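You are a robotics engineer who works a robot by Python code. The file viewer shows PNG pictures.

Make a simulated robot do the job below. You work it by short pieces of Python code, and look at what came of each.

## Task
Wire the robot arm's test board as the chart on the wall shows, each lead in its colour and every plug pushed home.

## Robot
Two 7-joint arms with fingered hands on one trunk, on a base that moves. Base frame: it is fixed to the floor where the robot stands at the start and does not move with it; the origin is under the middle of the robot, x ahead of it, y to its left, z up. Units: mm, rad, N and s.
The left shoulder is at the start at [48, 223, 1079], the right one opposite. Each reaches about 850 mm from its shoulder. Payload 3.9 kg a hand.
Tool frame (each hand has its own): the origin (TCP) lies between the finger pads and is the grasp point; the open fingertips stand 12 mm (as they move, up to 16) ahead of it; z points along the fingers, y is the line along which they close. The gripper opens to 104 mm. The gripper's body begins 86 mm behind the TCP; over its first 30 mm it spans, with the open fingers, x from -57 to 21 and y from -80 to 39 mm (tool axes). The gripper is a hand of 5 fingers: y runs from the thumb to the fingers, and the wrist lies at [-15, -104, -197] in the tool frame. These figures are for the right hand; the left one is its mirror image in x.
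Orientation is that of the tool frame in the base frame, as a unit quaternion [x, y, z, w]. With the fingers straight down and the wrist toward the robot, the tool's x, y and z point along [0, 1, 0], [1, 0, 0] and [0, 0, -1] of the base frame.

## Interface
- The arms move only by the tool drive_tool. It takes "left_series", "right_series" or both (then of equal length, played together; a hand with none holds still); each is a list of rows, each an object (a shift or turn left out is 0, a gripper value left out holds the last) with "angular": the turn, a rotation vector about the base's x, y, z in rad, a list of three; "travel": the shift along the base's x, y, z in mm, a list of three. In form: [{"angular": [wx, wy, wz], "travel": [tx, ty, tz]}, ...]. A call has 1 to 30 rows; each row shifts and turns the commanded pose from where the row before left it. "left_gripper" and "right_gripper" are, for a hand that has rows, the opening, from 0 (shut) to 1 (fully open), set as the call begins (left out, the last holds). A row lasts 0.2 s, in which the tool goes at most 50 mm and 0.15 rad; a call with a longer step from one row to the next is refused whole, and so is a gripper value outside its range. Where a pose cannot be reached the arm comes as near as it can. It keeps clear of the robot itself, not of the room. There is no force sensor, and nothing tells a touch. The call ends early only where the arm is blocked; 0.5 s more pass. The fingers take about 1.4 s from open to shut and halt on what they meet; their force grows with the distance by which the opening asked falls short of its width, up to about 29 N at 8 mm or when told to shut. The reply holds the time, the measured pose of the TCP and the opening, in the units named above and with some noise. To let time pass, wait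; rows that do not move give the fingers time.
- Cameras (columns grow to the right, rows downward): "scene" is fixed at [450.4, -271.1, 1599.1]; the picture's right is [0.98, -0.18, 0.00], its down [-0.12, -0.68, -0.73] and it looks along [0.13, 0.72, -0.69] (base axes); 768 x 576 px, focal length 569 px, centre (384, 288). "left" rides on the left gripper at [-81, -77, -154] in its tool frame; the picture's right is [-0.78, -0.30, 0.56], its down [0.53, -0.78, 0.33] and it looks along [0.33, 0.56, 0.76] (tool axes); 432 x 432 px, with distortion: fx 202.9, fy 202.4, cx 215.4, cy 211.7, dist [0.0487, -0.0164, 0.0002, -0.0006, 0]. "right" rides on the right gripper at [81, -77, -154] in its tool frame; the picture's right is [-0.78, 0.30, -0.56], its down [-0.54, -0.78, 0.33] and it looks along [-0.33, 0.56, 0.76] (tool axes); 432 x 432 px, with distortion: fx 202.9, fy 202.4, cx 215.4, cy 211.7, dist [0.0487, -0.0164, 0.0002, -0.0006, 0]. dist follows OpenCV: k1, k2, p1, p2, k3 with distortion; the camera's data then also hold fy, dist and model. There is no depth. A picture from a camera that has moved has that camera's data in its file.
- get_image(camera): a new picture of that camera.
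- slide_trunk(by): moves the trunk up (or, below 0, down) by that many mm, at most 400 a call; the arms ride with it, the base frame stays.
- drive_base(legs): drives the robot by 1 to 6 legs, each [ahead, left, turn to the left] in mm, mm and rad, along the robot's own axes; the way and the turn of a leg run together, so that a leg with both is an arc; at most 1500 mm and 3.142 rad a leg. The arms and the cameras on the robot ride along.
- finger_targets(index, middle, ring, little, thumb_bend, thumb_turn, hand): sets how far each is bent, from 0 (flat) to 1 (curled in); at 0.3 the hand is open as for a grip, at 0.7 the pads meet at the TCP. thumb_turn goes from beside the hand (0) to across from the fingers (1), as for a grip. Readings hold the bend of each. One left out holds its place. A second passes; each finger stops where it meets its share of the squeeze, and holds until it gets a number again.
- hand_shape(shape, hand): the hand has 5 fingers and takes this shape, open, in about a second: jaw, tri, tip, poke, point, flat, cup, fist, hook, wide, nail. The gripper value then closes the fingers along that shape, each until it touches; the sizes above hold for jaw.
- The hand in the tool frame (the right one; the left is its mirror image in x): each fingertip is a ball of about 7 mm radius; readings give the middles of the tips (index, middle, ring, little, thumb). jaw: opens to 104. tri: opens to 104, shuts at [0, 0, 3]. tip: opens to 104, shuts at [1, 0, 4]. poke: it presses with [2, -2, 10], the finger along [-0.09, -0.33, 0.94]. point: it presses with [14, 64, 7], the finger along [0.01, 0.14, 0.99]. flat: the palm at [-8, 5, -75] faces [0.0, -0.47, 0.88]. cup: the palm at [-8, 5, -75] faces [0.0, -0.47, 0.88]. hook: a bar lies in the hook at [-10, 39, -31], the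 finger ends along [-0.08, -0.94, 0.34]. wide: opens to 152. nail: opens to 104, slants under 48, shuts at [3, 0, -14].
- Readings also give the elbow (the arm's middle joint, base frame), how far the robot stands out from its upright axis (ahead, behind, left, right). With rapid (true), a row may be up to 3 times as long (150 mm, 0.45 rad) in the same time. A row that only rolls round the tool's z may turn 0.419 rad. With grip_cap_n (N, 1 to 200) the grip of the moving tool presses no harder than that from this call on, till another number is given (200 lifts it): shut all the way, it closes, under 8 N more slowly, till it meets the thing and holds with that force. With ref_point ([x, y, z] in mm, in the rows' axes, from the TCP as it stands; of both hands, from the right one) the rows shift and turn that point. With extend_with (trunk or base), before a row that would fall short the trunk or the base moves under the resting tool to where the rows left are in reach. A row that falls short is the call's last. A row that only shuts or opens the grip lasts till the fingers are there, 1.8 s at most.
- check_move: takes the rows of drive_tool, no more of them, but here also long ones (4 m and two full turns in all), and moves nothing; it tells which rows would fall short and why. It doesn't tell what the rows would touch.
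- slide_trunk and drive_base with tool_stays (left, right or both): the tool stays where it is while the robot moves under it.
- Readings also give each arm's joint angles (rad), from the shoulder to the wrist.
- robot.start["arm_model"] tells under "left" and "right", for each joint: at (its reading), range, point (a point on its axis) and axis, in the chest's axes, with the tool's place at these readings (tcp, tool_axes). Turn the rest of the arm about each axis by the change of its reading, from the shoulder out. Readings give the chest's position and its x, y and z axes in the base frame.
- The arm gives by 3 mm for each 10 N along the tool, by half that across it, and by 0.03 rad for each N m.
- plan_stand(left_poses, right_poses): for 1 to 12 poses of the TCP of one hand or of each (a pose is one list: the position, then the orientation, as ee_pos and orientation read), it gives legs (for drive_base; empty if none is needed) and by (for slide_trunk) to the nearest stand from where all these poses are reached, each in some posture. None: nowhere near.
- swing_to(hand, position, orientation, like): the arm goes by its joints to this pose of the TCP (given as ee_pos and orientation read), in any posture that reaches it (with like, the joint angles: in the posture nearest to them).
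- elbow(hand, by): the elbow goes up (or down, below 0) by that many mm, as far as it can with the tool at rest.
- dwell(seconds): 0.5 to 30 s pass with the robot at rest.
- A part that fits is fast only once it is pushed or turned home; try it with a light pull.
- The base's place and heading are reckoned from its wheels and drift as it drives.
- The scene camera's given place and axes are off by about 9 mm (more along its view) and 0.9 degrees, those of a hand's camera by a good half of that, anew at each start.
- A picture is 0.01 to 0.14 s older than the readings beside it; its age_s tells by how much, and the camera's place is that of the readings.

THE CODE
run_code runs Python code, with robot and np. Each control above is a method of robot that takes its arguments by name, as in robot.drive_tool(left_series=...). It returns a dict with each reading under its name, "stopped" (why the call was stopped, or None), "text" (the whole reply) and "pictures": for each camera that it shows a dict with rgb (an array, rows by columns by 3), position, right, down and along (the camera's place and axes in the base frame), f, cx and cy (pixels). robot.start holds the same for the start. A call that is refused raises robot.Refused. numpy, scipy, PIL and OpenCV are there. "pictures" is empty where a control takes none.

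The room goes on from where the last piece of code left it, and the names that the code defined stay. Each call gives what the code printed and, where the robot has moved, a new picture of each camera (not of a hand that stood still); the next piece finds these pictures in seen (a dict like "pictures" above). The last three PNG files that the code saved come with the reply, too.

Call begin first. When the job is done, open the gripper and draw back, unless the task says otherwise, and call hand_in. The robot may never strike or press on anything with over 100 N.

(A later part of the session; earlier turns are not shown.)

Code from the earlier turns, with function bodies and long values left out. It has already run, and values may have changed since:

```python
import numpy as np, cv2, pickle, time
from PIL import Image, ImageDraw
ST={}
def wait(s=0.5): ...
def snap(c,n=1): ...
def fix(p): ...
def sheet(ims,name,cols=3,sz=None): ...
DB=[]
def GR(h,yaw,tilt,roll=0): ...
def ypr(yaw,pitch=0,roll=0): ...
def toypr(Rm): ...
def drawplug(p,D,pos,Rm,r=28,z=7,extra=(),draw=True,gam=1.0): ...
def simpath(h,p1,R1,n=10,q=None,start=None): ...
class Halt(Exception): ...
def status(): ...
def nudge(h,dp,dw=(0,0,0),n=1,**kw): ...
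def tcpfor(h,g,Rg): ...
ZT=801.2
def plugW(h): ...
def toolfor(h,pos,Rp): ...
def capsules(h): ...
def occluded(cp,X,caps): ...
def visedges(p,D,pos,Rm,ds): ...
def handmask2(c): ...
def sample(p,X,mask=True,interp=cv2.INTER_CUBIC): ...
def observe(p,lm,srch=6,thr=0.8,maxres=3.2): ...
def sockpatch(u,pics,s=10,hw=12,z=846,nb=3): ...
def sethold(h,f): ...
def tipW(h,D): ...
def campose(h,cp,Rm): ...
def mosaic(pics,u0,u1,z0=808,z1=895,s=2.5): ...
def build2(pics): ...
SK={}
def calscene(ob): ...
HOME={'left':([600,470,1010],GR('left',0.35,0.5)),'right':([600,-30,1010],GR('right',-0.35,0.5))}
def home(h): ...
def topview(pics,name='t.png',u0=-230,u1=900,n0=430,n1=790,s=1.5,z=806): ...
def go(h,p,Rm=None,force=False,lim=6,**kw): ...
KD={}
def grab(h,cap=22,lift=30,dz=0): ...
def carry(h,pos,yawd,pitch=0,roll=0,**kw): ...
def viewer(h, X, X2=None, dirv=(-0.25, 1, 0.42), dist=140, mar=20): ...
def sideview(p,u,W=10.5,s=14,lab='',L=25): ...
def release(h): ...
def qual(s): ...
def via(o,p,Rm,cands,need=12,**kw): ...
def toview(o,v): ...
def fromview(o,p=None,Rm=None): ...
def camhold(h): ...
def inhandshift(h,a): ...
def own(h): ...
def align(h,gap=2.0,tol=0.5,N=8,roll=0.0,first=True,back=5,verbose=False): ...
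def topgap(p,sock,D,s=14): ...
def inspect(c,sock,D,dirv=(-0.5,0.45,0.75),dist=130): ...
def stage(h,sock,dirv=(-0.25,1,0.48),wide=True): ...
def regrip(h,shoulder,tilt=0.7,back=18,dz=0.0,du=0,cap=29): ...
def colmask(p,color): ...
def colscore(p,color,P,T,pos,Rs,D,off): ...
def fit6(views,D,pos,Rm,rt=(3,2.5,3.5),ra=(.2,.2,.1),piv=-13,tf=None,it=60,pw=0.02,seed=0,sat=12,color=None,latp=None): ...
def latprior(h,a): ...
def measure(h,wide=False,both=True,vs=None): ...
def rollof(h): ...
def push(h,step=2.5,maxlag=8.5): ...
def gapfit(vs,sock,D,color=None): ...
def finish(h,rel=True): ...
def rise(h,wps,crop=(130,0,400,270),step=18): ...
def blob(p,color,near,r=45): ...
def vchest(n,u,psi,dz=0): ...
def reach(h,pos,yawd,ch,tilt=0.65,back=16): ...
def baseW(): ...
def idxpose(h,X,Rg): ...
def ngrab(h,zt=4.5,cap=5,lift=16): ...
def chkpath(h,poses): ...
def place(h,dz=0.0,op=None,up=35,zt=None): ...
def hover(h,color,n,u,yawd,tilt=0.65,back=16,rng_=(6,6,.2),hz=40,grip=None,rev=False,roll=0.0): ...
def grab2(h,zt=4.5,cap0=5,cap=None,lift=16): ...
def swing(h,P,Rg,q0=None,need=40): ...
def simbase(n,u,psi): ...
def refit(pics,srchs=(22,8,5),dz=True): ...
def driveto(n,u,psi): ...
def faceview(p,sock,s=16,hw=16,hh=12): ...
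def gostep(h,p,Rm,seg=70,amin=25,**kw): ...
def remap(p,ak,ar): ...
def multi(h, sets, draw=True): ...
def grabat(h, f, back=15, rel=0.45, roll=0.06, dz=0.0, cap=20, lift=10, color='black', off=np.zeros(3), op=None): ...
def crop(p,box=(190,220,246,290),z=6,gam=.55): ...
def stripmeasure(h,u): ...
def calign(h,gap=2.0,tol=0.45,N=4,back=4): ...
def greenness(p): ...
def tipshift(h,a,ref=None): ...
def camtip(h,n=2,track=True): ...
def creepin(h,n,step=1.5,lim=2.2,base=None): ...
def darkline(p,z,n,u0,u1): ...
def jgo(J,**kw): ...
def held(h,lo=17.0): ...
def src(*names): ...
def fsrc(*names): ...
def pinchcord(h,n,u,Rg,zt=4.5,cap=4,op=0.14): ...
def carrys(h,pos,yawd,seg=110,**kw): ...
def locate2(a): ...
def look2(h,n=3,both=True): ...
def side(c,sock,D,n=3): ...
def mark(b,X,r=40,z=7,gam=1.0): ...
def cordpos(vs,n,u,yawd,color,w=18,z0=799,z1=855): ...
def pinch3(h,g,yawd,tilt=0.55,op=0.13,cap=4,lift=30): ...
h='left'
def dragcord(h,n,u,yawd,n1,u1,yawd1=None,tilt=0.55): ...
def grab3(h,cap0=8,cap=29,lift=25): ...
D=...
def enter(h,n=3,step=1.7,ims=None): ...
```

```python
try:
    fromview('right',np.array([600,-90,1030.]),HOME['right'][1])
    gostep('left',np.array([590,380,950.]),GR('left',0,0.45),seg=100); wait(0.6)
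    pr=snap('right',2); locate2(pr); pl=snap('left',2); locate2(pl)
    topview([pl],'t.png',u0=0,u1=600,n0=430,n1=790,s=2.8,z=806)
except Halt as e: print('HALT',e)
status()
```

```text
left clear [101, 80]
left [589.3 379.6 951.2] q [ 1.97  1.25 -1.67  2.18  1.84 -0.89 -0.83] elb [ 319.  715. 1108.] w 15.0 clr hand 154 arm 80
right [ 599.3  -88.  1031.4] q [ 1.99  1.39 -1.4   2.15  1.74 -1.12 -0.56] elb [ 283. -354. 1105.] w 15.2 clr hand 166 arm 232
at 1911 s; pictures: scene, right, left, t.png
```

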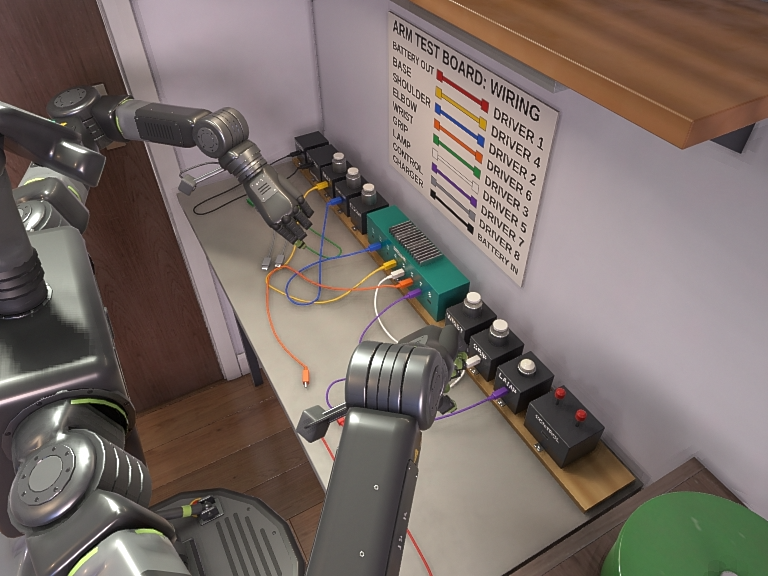

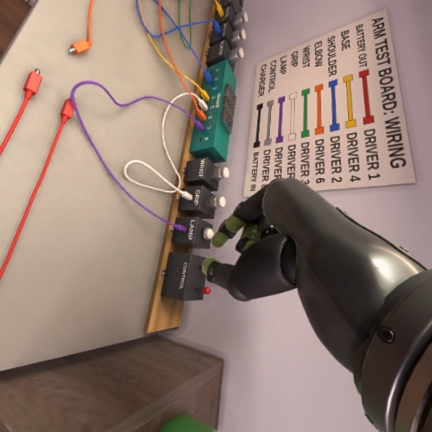

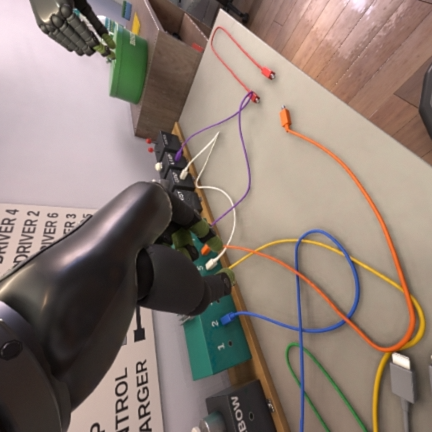

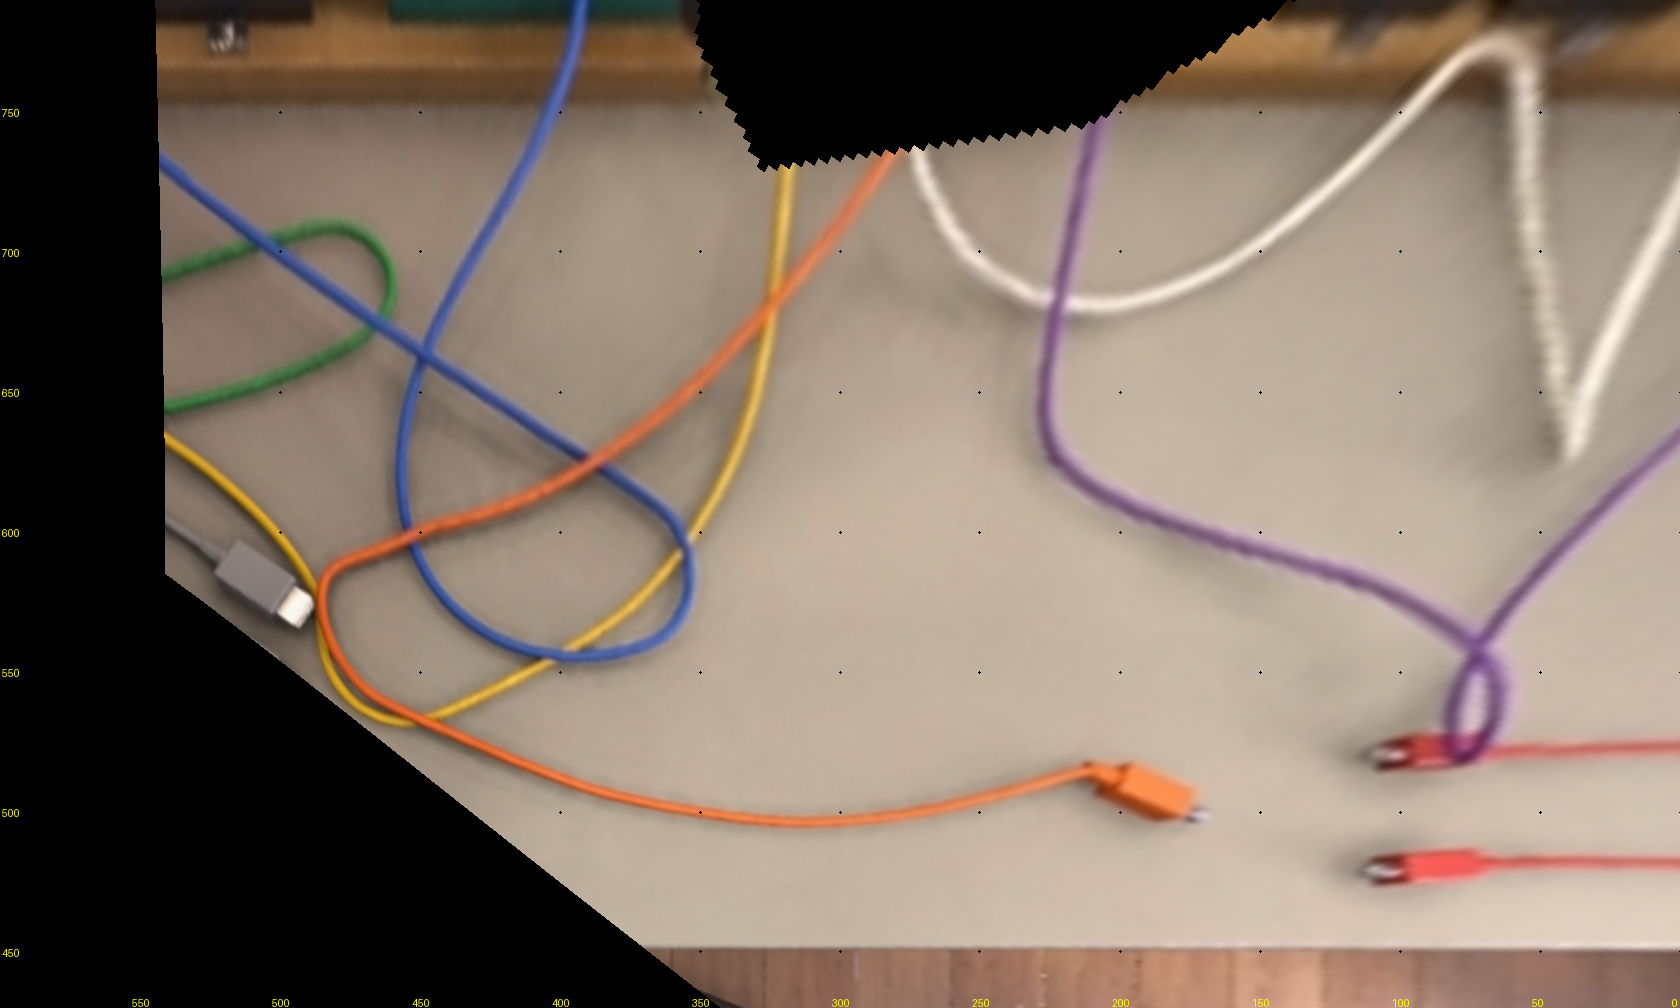

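```python
for nm,(n_,u_,y_) in dict(or2=(502,178,-112),g1=(581,495,-119),g2=(549,505,-124)).items():
    for tl in (0.65,0.5):
        Rg=GR('left',np.radians(y_),tl); g=np.array([n_,u_,ZT+7])+ypr(np.radians(y_))@[-15,0,0]; P=tcpfor('left',g,Rg)
        s=simpath('left',P+[0,0,90],Rg,n=16); s2=simpath('left',P,Rg,q=s['q'],start=(P+[0,0,90],Rg))
        print(nm,tl,{k:v for k,v in s.items() if k!='q'},{k:v for k,v in s2.items() if k!='q'},s2['q'].round(2),chkpath('left',[(P+[0,0,90],Rg),(P,Rg)])[:200])
```

```text
or2 0.65 {'hand': 100, 'tips': 90, 'arm': 81, 'pair': 226, 'err': 0.0} {'hand': 10, 'tips': 0, 'arm': 138, 'pair': 226, 'err': 0.001} [ 1.51  0.41 -1.62  1.55  2.27 -1.58 -2.65] every row is in reach
or2 0.5 {'hand': 103, 'tips': 90, 'arm': 82, 'pair': 201, 'err': 0.0} {'hand': 13, 'tips': 0, 'arm': 153, 'pair': 200, 'err': 0.001} [ 1.56  0.36 -1.65  1.57  2.22 -1.6  -2.52] every row is in reach
g1 0.65 {'hand': 98, 'tips': 87, 'arm': 73, 'pair': 366, 'err': 0.337} {'hand': 17, 'tips': 4, 'arm': 122, 'pair': 496, 'err': 0.342} [ 1.5   0.92 -1.5   1.46  2.   -1.99 -2.98] left hand would fall short: row 1, 2 (row 1: joint 6, 7 at its end (1 is at the shoulder); short by 27.0 mm and 0.401 rad; another posture of the arm reaches the last pose; with extend_with the robot 
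g1 0.5 {'hand': 99, 'tips': 86, 'arm': 75, 'pair': 366, 'err': 0.254} {'hand': 16, 'tips': 2, 'arm': 131, 'pair': 482, 'err': 0.251} [ 1.56  0.9  -1.58  1.48  1.93 -1.99 -2.98] left hand would fall short: row 1, 2 (row 1: joint 6, 7 at its end (1 is at the shoulder); short by 21.0 mm and 0.314 rad; another posture of the arm reaches the last pose; with extend_with the robot 
g2 0.65 {'hand': 98, 'tips': 86, 'arm': 71, 'pair': 367, 'err': 0.362} {'hand': 17, 'tips': 4, 'arm': 110, 'pair': 487, 'err': 0.363} [ 1.52  0.98 -1.55  1.59  1.99 -1.99 -2.98] left hand would fall short: row 1, 2 (row 1: joint 6, 7 at its end (1 is at the shoulder); short by 31.0 mm and 0.436 rad; another posture of the arm reaches the last pose; with extend_with the robot 
g2 0.5 {'hand': 99, 'tips': 86, 'arm': 74, 'pair': 367, 'err': 0.274} {'hand': 16, 'tips': 2, 'arm': 116, 'pair': 471, 'err': 0.271} [ 1.58  0.96 -1.62  1.62  1.92 -1.99 -2.98] left hand would fall short: row 1, 2 (row 1: joint 6, 7 at its end (1 is at the shoulder); short by 24.0 mm and 0.349 rad; another posture of the arm reaches the last pose; with extend_with the robot
at 1911 s; pictures: scene
```

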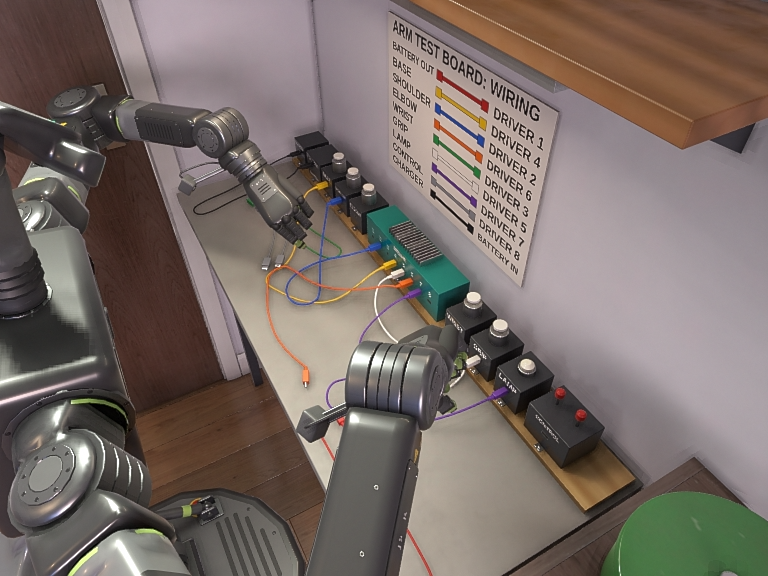

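```python
try:
    Rg=GR(h,np.radians(-112),0.62); g=np.array([502,178,ZT+7])+ypr(np.radians(-112))@[-15,0,0]; P=tcpfor(h,g,Rg)
    gostep(h,P+[0,0,95],Rg,seg=110)
    im=hover(h,'orange',502,178,-112,tilt=0.62,back=15,roll=-0.02); sheet([im],'a.png')
except Halt as e: print('HALT',e)
status()
```

```text
left clear [83, 92, 104, 118, 112, 108, 102, 94]
seen [506.4 183.6 806.4] -114.2 score 0.37
left [507.1 194.1 851.7] q [ 1.56  0.4  -1.57  1.58  2.31 -1.65 -2.55] elb [ 506.  522. 1039.] w 18.3 clr hand 52 arm 165
right [ 600.3  -90.4 1030.8] q [ 1.98  1.39 -1.4   2.15  1.73 -1.12 -0.56] elb [ 281. -356. 1107.] w 15.2 clr hand 166 arm 232
at 1923 s; pictures: scene, left, a.png
```

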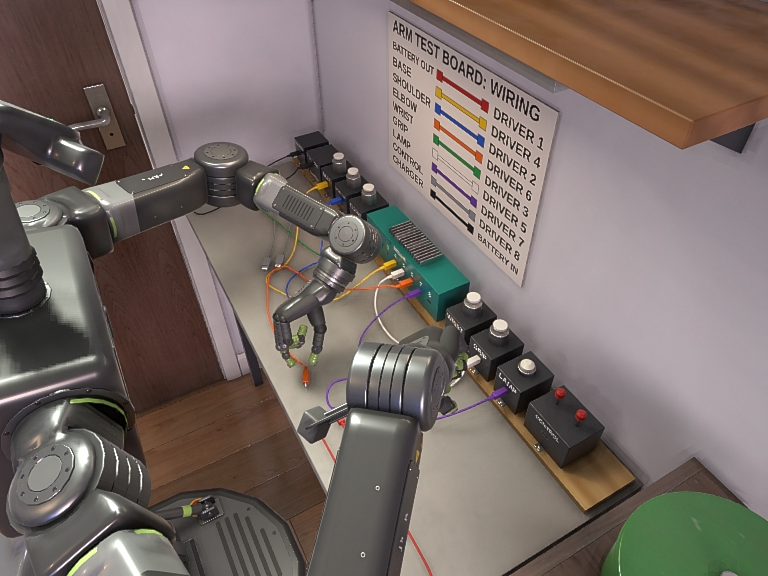

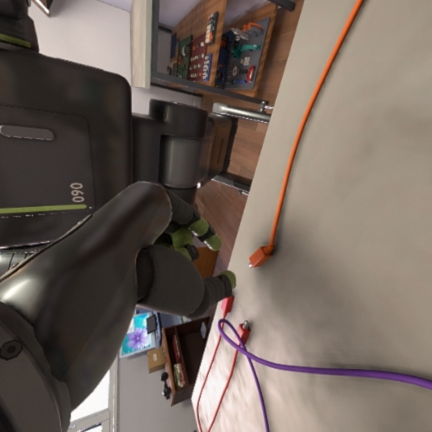

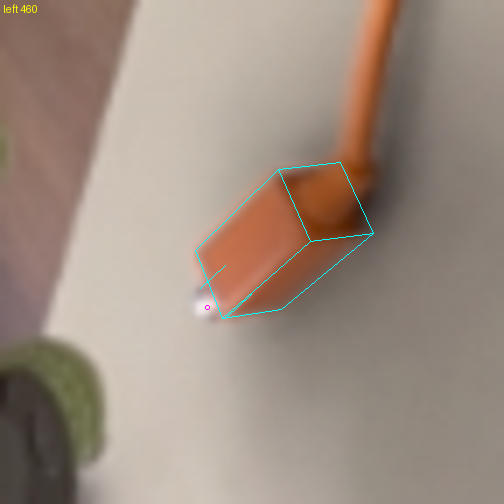

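```python
try:
    ims=grab3(h,cap=16); sheet(ims,'a.png')
except Halt as e: print('HALT',e)
status()
```

```text
z [[810.0, 810.4], [809.6, 810.6], [807.5, 810.7], [808.3, 808.9]] tips [[495.0, 203.1, 808.3], [526.4, 188.7, 808.9]] want [512.6 197.3 806.4]
closed 4.0 [[500.9, 202.2, 807.5], [519.3, 192.9, 810.0]]
up [-1.3, 10.0, 4.1] [0.8, -10.7, 2.6]
lifted 3.6 [-0.8, 10.0, 4.8] [0.3, -11.3, 2.9]
left [512.7 198.9 833.7] q [ 1.54  0.39 -1.59  1.52  2.29 -1.67 -2.62] elb [ 510.  516. 1032.] w 3.6 clr hand 35 arm 154
right [ 600.9  -89.3 1031.5] q [ 1.98  1.39 -1.4   2.15  1.74 -1.12 -0.56] elb [ 279. -356. 1106.] w 15.2 clr hand 165 arm 232
at 1932 s; pictures: scene, left, a.png
```

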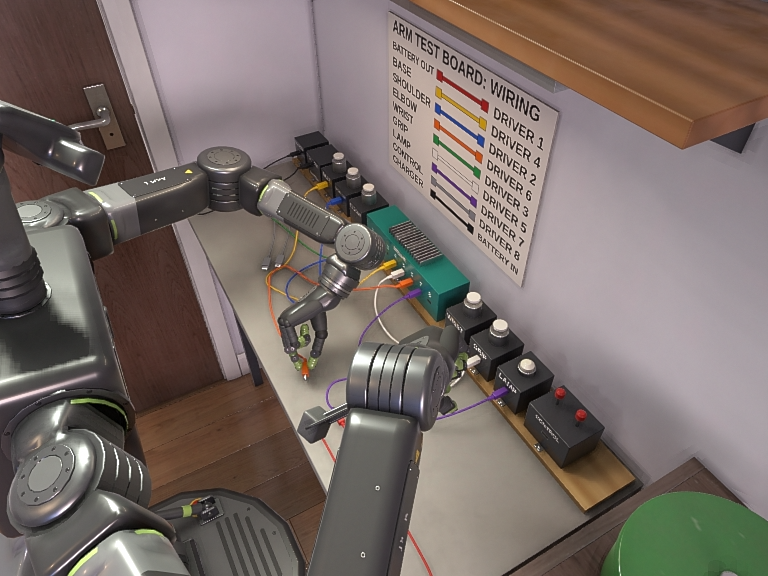

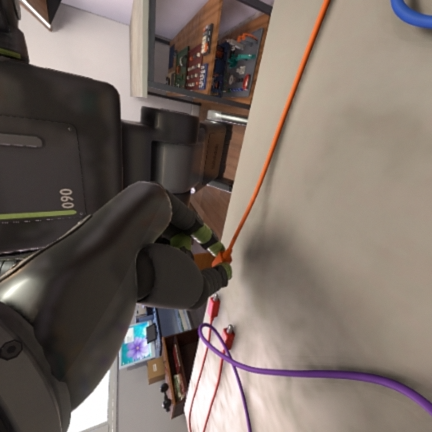

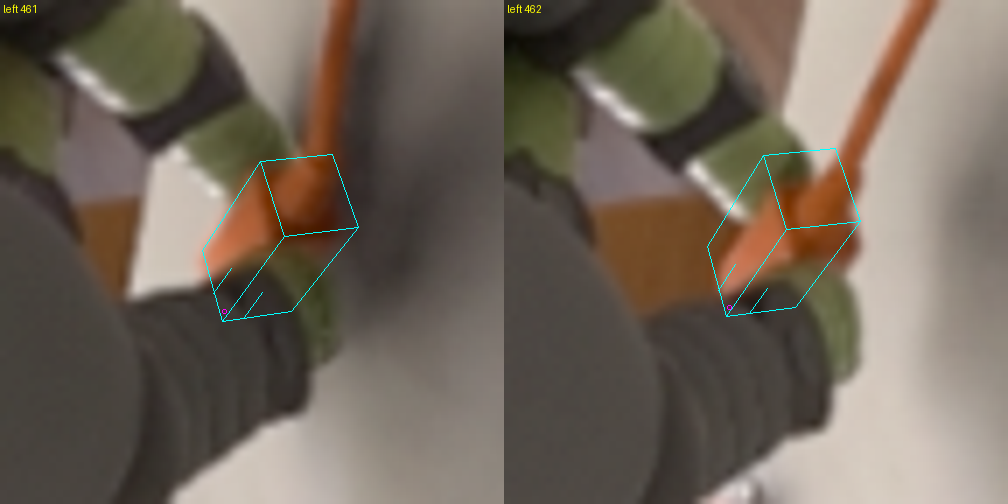

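```python
try:
    carrys(h,(540,210,900),-70); print(held(h,15))
    carrys(h,(640,300,1050),-10); print(held(h,15))
    carrys(h,(700,440,950),0); print(held(h,15))
    gostep('right',np.array([620,40,1020.]),HOME['right'][1],seg=120)
    ims=stage(h,'elbow',dirv=(-0.3,1,0.45)); ims.append(mark(DB[-1],SK['elbow'],gam=.6)); D=KD[h]['D']
    sheet(ims,'a.png',3)
except Halt as e: print('HALT',e)
status()
```

```text
left clear [41, 59, 77, 95]
([-0.8, 10.0, 4.8], [1.0, -10.8, 4.4])
left clear [125, 133, 125, 127, 117]
([-0.8, 10.0, 4.8], [0.9, -11.6, 3.9])
left clear [102, 78]
([-0.8, 10.0, 4.8], [0.9, -11.6, 3.9])
right clear [162, 158]
{'p': array([838.121, 483.239, 971.993]), 'dir': array([-0.46, -0.8 ,  0.39]), 'dist': 162, 'ytr': array([0.22, 1.28, 0.35]), 'uv': (48, 113), 'cost': np.float64(4.4)}
left loc (13, 1.45, 0.07); right loc (7, 0.64, 0.07); tip [763.4 511.3 846.8] ypr [-6.2  3.2 -2.4] score 0.439 moved [ 3.8 -4.5 -1.6] tilt 0.62 pinch in plug [-18.6   0.2   4.5]
left [733.  516.9 853.9] q [ 1.67  1.18 -1.71  1.53  2.26 -0.73 -1.8 ] elb [ 341.  707. 1074.] w 1.6 clr hand 32 arm 76
right [839.2 482.1 972.3] q [ 1.43 -0.28 -1.32  0.75 -0.02 -0.09  0.06] elb [ 503.   73. 1001.] w 15.2 clr hand 44 arm 130
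left [733.  516.9 853.9] q [ 1.67  1.18 -1.71  1.53  2.26 -0.73 -1.8 ] elb [ 341.  707. 1074.] w 1.6 clr hand 32 arm 76
right [839.2 482.1 972.3] q [ 1.43 -0.28 -1.32  0.75 -0.02 -0.09  0.06] elb [ 503.   73. 1001.] w 15.2 clr hand 44 arm 130
at 1957 s; pictures: scene, right, left, a.png
```

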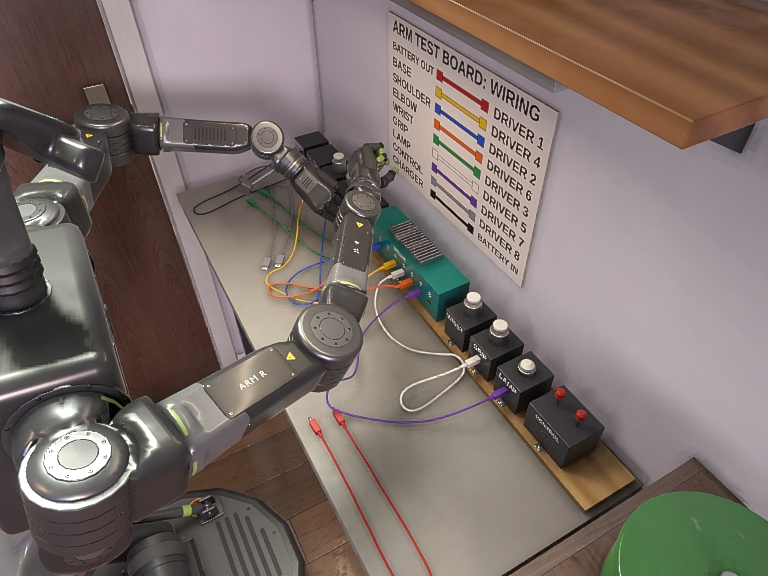

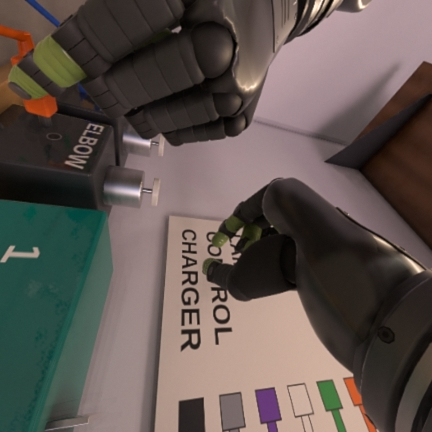

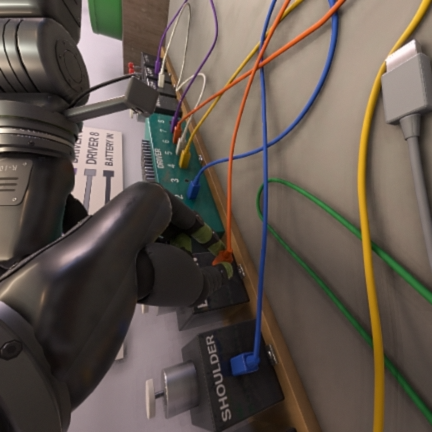

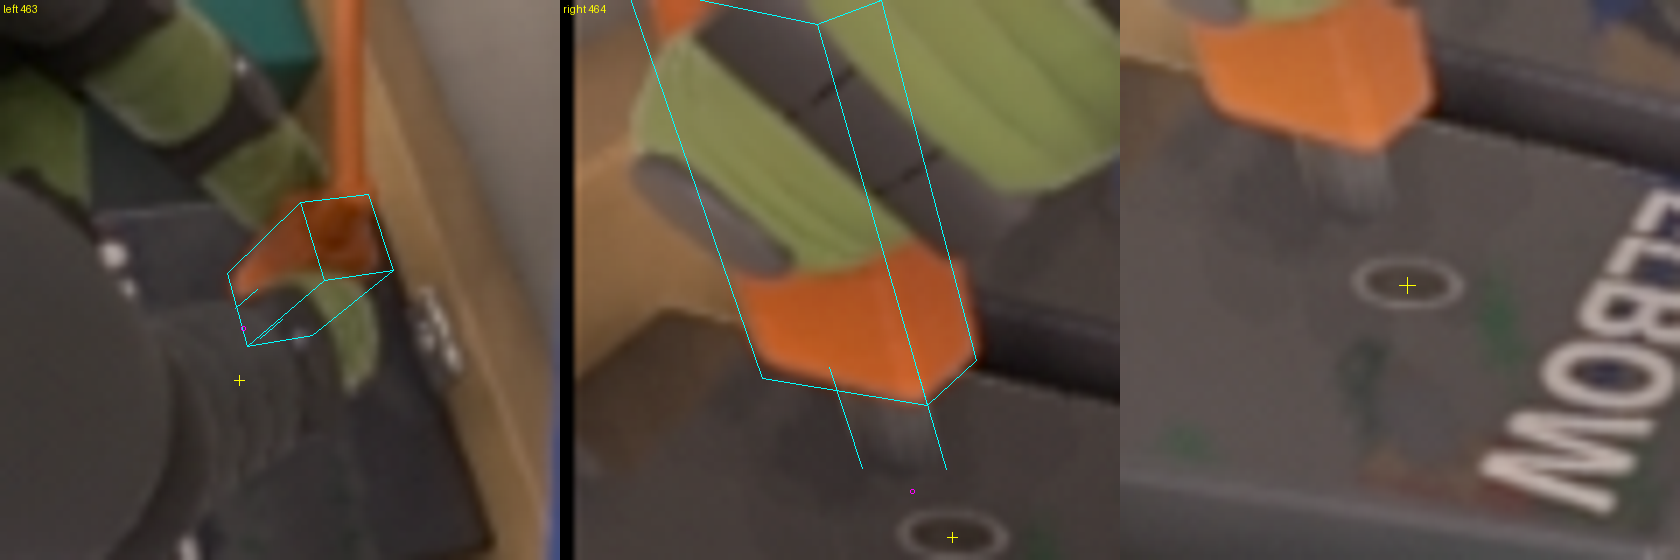

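```python
def multifit(h,vs=None,starts=((0,0,0),(-3,3,0),(-3,3,3),(0,3,-2))):
    D=KD[h]['D']; vs=vs or KD[h]['vs']; pos,Rp=plugW(h); kw=dict(piv=-KD[h]['back'],color=KD[h]['color'],latp=latprior(h,vs[0]),pw=0.004); res=[]
    for i,s in enumerate(starts):
        f=fit6(vs,D,pos+s,ypr(0)if i else Rp,rt=(3,3,3),ra=(.25,.25,.15),seed=i,**kw); f=fit6(vs,D,f['pos'],f['R'],rt=(2,2,2),ra=(.12,.12,.08),**kw); res.append(f)
        print(s,(f['pos']+f['R']@[D['P'],0,0]).round(1),np.degrees(toypr(f['R'])).round(1),f['score'],'pinch',(f['R'].T@(kw['latp'][0]-f['pos'])).round(1))
    f=max(res,key=lambda f:f['score']); sethold(h,f)
    return [drawplug(p,D,f['pos'],f['R'],r=40,z=7,extra=[SK[KD[h]['sock']]],gam=.7) for p in vs]
sheet(multifit(h),'a.png',2)
```

```text
(0, 0, 0) [763.4 511.3 846.8] [-6.1  3.5 -1.2] 0.437 pinch [-18.6   0.3   4.6]
(-3, 3, 0) [763.4 511.5 846.8] [-5.7  3.6 -0.9] 0.436 pinch [-18.7   0.3   4.7]
(-3, 3, 3) [763.4 511.4 846.8] [-5.9  3.2 -2.1] 0.439 pinch [-18.7   0.2   4.5]
(0, 3, -2) [763.4 511.5 846.8] [-5.8  3.5 -1.1] 0.437 pinch [-18.7   0.3   4.6]
at 1957 s; pictures: a.png
```

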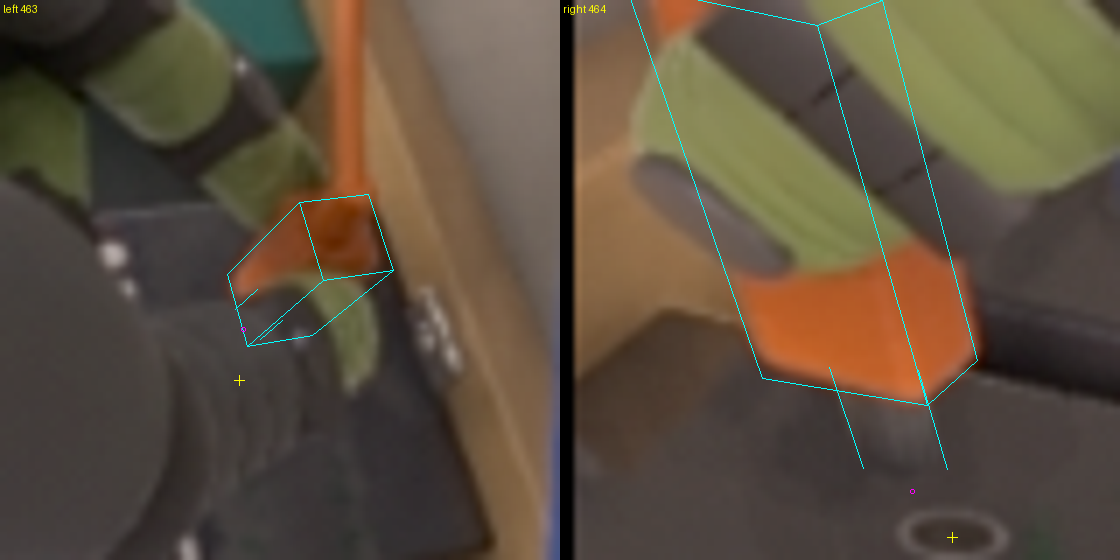

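```python
print(ST[h+'_fingertips'][0],ST[h+'_fingertips'][4])
ims=measure(h,wide=True); print(ST[h+'_fingertips'][0],ST[h+'_fingertips'][4])
a=KD[h]['vs'][0]
sheet(ims+[crop(a,box=(190,225,260,295),z=8,gam=.6)],'a.png',3)
```

```text
[-0.8, 10.0, 4.8] [0.2, -10.6, 2.7]
left loc (13, 1.41, 0.07); right loc (7, 0.61, 0.07); tip [763.4 511.4 846.8] ypr [-6.1  3.2 -2.7] score 0.432 moved [ 0.1 -0.1 -0. ] tilt 0.62 pinch in plug [-18.7   0.1   4.5]
[-0.8, 10.0, 4.8] [0.2, -10.6, 2.7]
at 1957 s; pictures: scene, a.png
```

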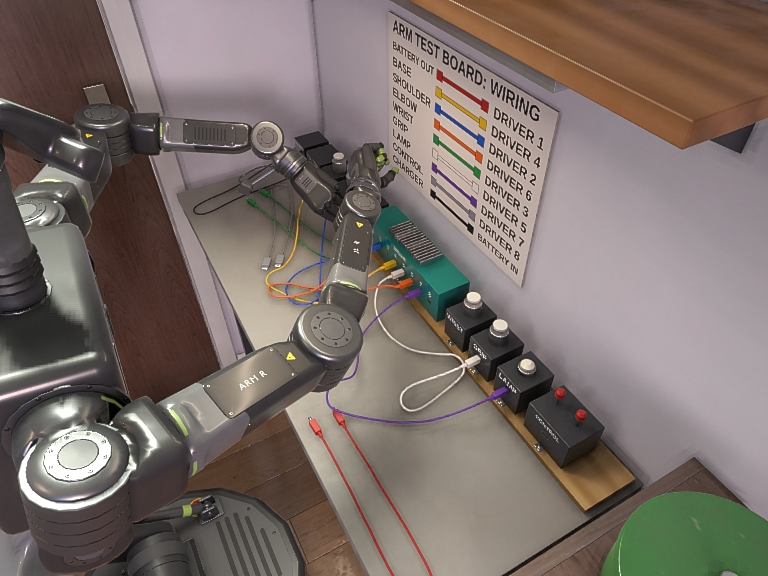

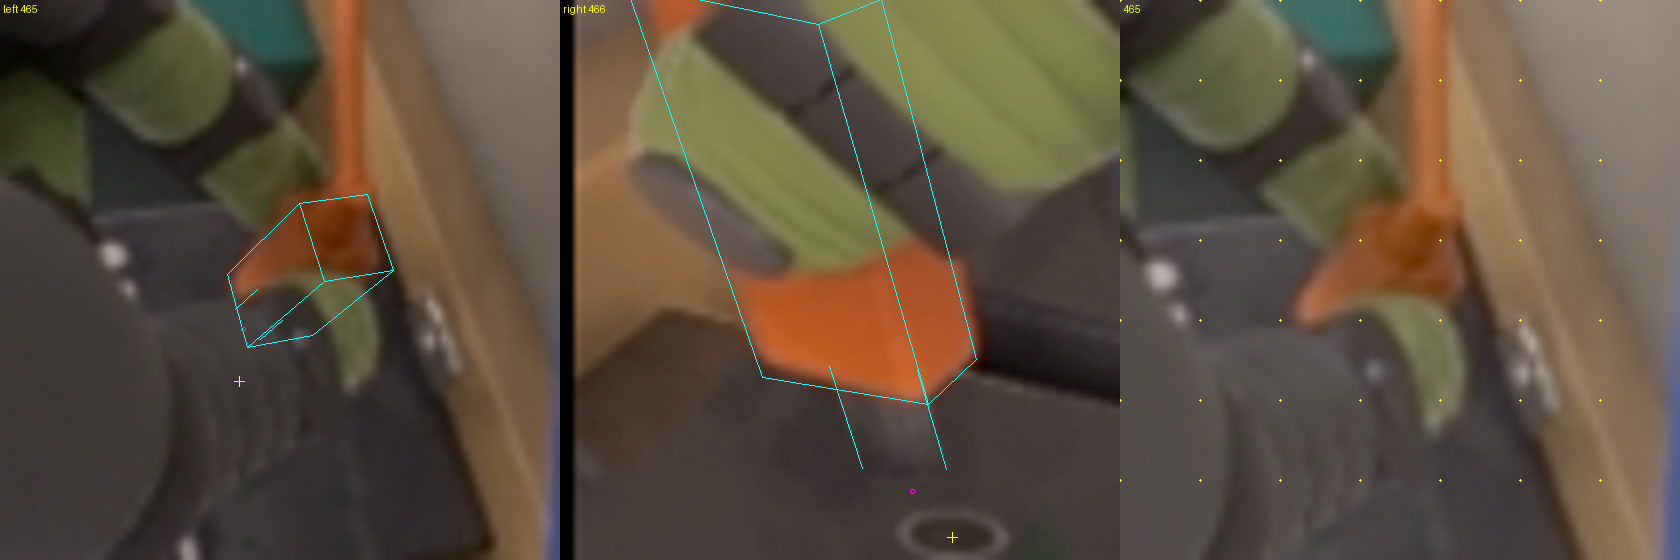

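```python
vs=KD[h]['vs']; pos,Rp=plugW(h); res=[]
for i,(s,yw) in enumerate((((-1.5,2,0.5),0),((-1.5,3,1),0.05),((-1,1,0),-0.05))):
    f=fit6(vs,D,pos+s,ypr(yw),rt=(1.5,2,1.5),ra=(.15,.08,.06),piv=-15,color=None,latp=latprior(h,vs[0]),pw=0.008,seed=i); res.append(f)
    print((f['pos']+f['R']@[10,0,0]).round(1),np.degrees(toypr(f['R'])).round(1),f['score'],(f['R'].T@(latprior(h,vs[0])[0]-f['pos'])).round(1))
sheet([drawplug(p,D,f['pos'],f['R'],r=40,z=7,extra=[SK['elbow']],gam=.6) for p in vs for f in res],'a.png',3)
```

```text
[763.4 513.2 845.7] [-2.3 -0.7  0.9] 0.308 [-18.8   0.4   3.6]
[763.2 513.5 845.6] [-1.3 -1.3  0.8] 0.304 [-18.6   0.6   3.5]
[763.4 512.9 846.2] [-3.4  2.4 -0.4] 0.309 [-18.7   0.1   4.7]
at 1957 s; pictures: a.png
```

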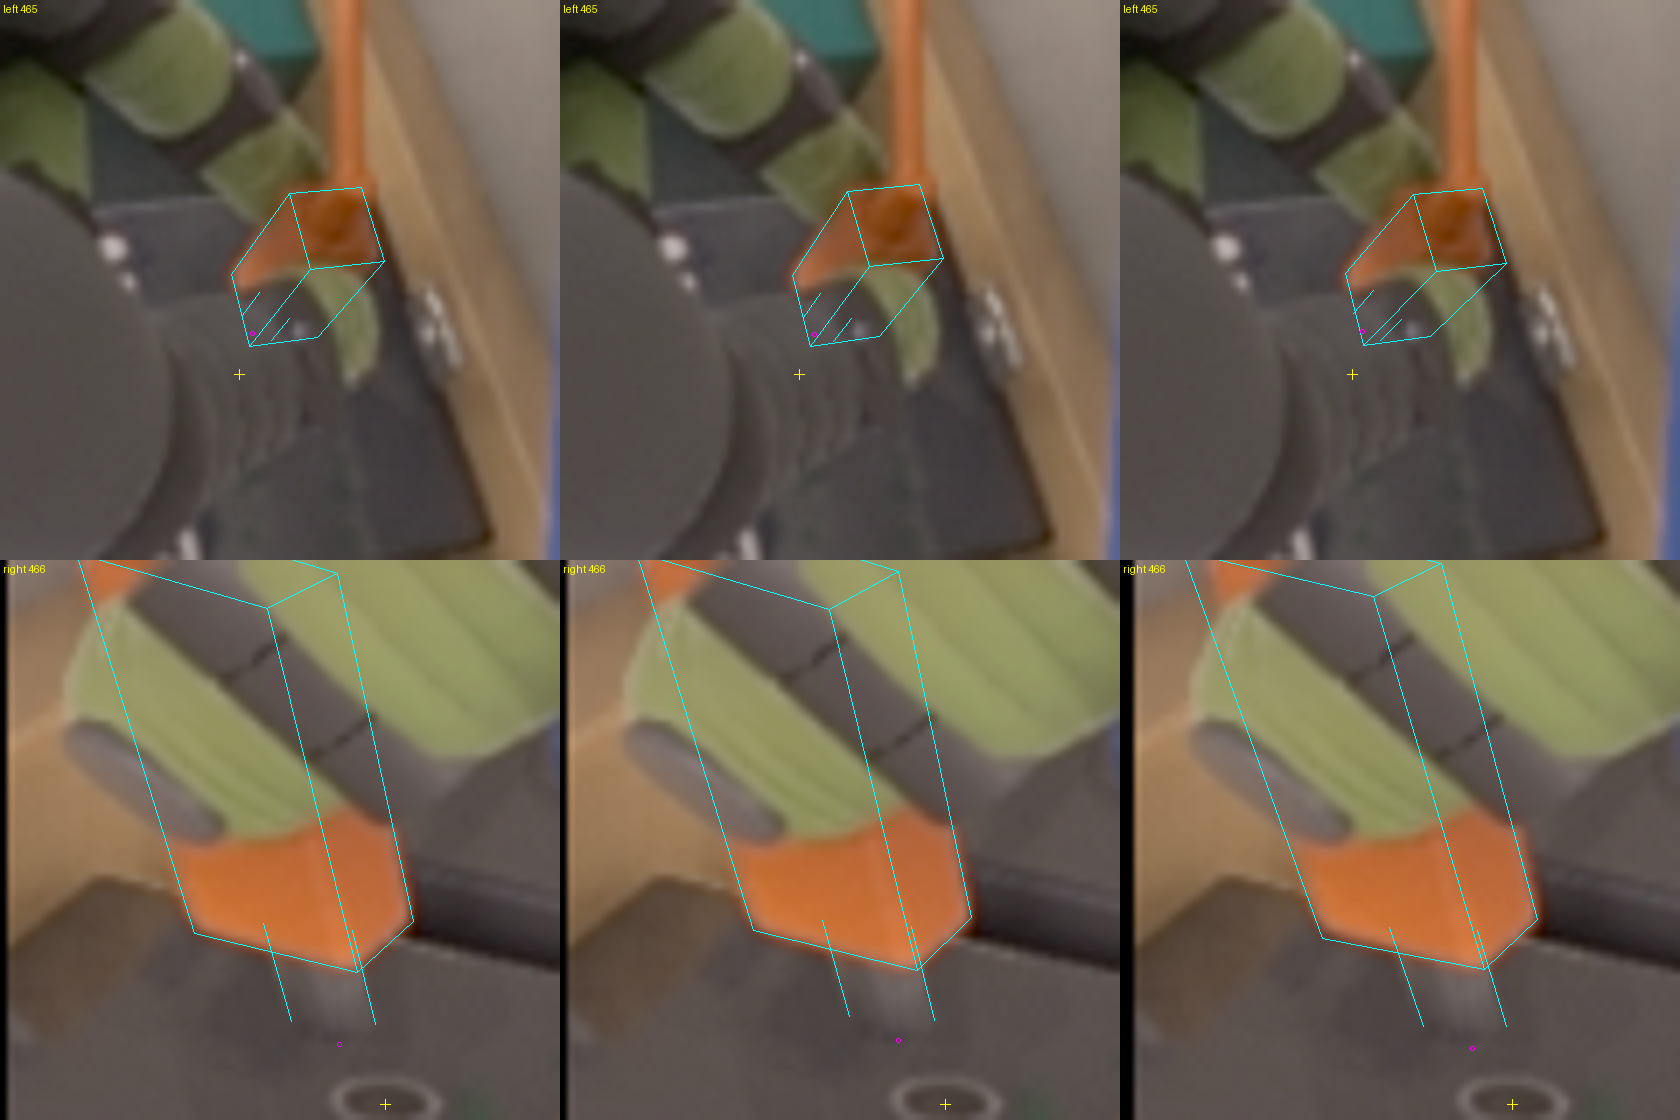

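```python
def measure2(h,color=None,rt=(1.5,1.5,1.5),ra=(.1,.06,.06)):
    D=KD[h]['D']; wait(0.5); vs=look2(h); pos,Rp=plugW(h); lp=latprior(h,vs[0])
    f=fit6(vs,D,pos,Rp,rt=rt,ra=ra,piv=-KD[h]['back'],color=color,latp=lp,pw=0.012); t0=tipW(h,D)[0]; sethold(h,f); t,ang=tipW(h,D); KD[h]['vs']=vs; S=SK[KD[h]['sock']]
    print('tip-S',(t-S).round(1),'ypr',ang.round(1),'score',f['score'],'moved',(t-t0).round(1),'pinch',(f['R'].T@(lp[0]-f['pos'])).round(1))
    return [drawplug(p,D,f['pos'],f['R'],r=40,z=7,extra=[S],gam=.6) for p in vs]+[stretch(mark(vs[1],S,r=20,z=14))]
def stretch(im):
    a=np.array(im).astype(float); g=a.mean(-1); lo,hi=np.percentile(g,1),np.percentile(g,92); return Image.fromarray(np.clip((a-lo*0.8)/(hi*1.15-lo*0.8)*255,0,255).astype(np.uint8))
try:
    sethold(h,res[1])
    align(h,gap=3,roll=rollof(h),tol=0.7,N=3); ims=measure2(h)
    align(h,gap=2,first=False,tol=0.5,N=3); ims+=measure2(h)
    sheet(ims,'a.png',3)
except Halt as e: print('HALT',e)
status()
```

```text
align [[0.9, -2.1, -0.4], [0.8, -0.2, 0.5]] [-0.2  0.2  0.8]
left loc (9, 1.89, 0.08); right loc (7, 0.65, 0.08); tip-S [-2.6 -0.1  1.2] ypr [-1.4  1.1  2.2] score 0.345 moved [-0.3 -0.   0.9] pinch [-18.8   0.2   3.6]
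align [[-0.6, -0.1, 1.2], [-0.6, 0.2, -0.4]] [-1.4  1.1  2.2]
left loc (14, 1.28, 0.05); right loc (7, 0.64, 0.07); tip-S [-2.4  0.3  0.5] ypr [-2.   1.5  2.1] score 0.366 moved [0.3 0.1 1. ] pinch [-18.8   0.3   3.7]
left [737.7 519.3 852.5] q [ 1.65  1.19 -1.7   1.54  2.25 -0.7  -1.8 ] elb [ 343.  706. 1070.] w 1.6 clr hand 29 arm 75
right [839.2 482.1 972.3] q [ 1.43 -0.28 -1.32  0.75 -0.02 -0.09  0.06] elb [ 503.   73. 1001.] w 15.2 clr hand 44 arm 130
at 1965 s; pictures: scene, left, a.png
```

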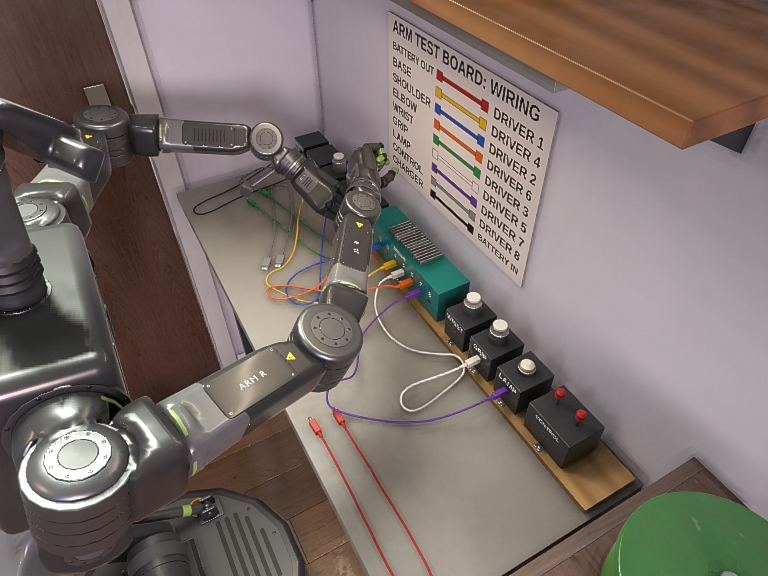

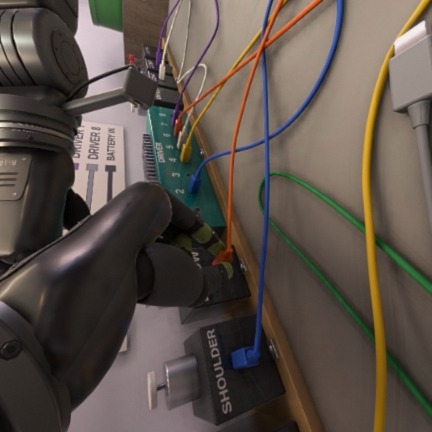

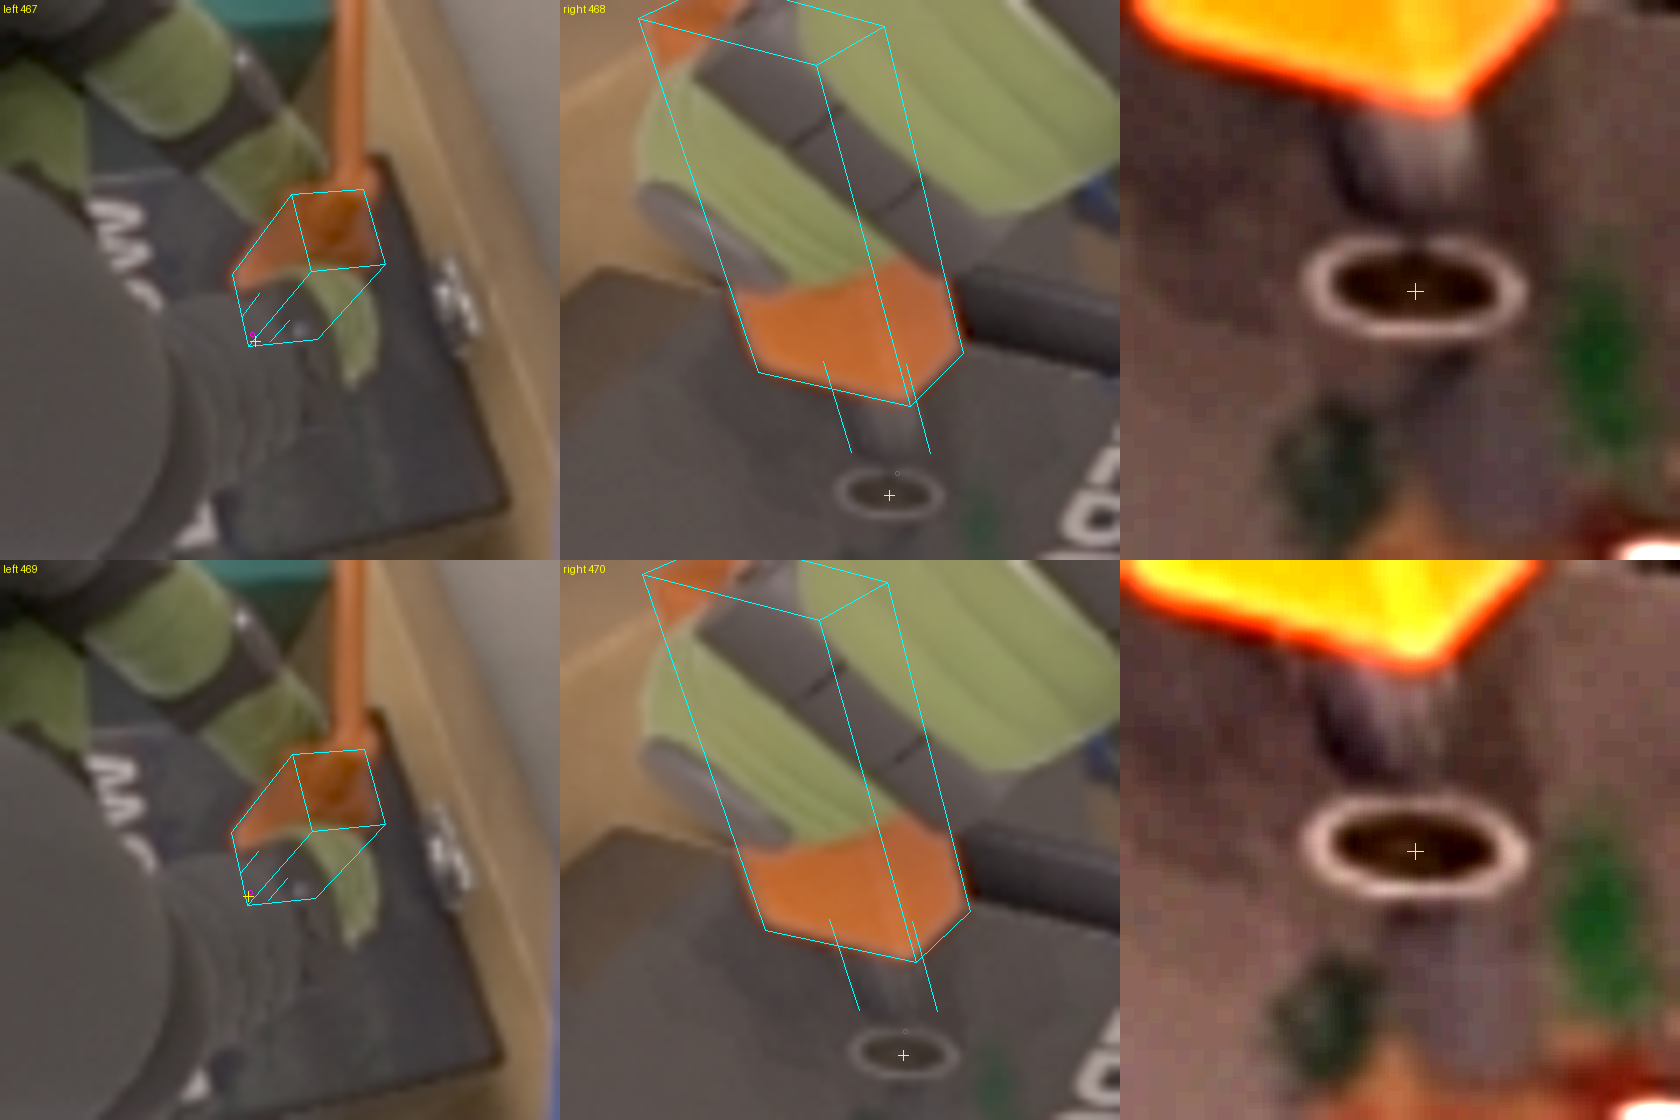

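```python
try:
    ims=enter(h,n=4,step=1.8); sheet(ims,'a.png',2)
except Halt as e: print('HALT',e)
status()
```

```text
[-1.2 -0.3  1.3] [-0.8, 10.0, 4.8] [0.2, -10.6, 2.7]
[2.3 0.3 1. ] [-0.8, 10.0, 4.8] [0.2, -10.6, 2.7]
[ 3.6 -0.1  0.9] [-0.8, 10.0, 4.8] [0.2, -10.6, 2.7]
[4.6 1.  2.2] [-0.3, 11.5, 4.8] [1.5, -9.1, 2.9]
left [744.7 520.  854.2] q [ 1.64  1.17 -1.69  1.51  2.25 -0.71 -1.8 ] elb [ 346.  702. 1070.] w 3.3 clr hand 23 arm 78
right [838.4 481.8 973.5] q [ 1.43 -0.28 -1.32  0.75 -0.02 -0.09  0.06] elb [ 503.   73. 1001.] w 15.2 clr hand 44 arm 131
at 1969 s; pictures: scene, left, a.png
```

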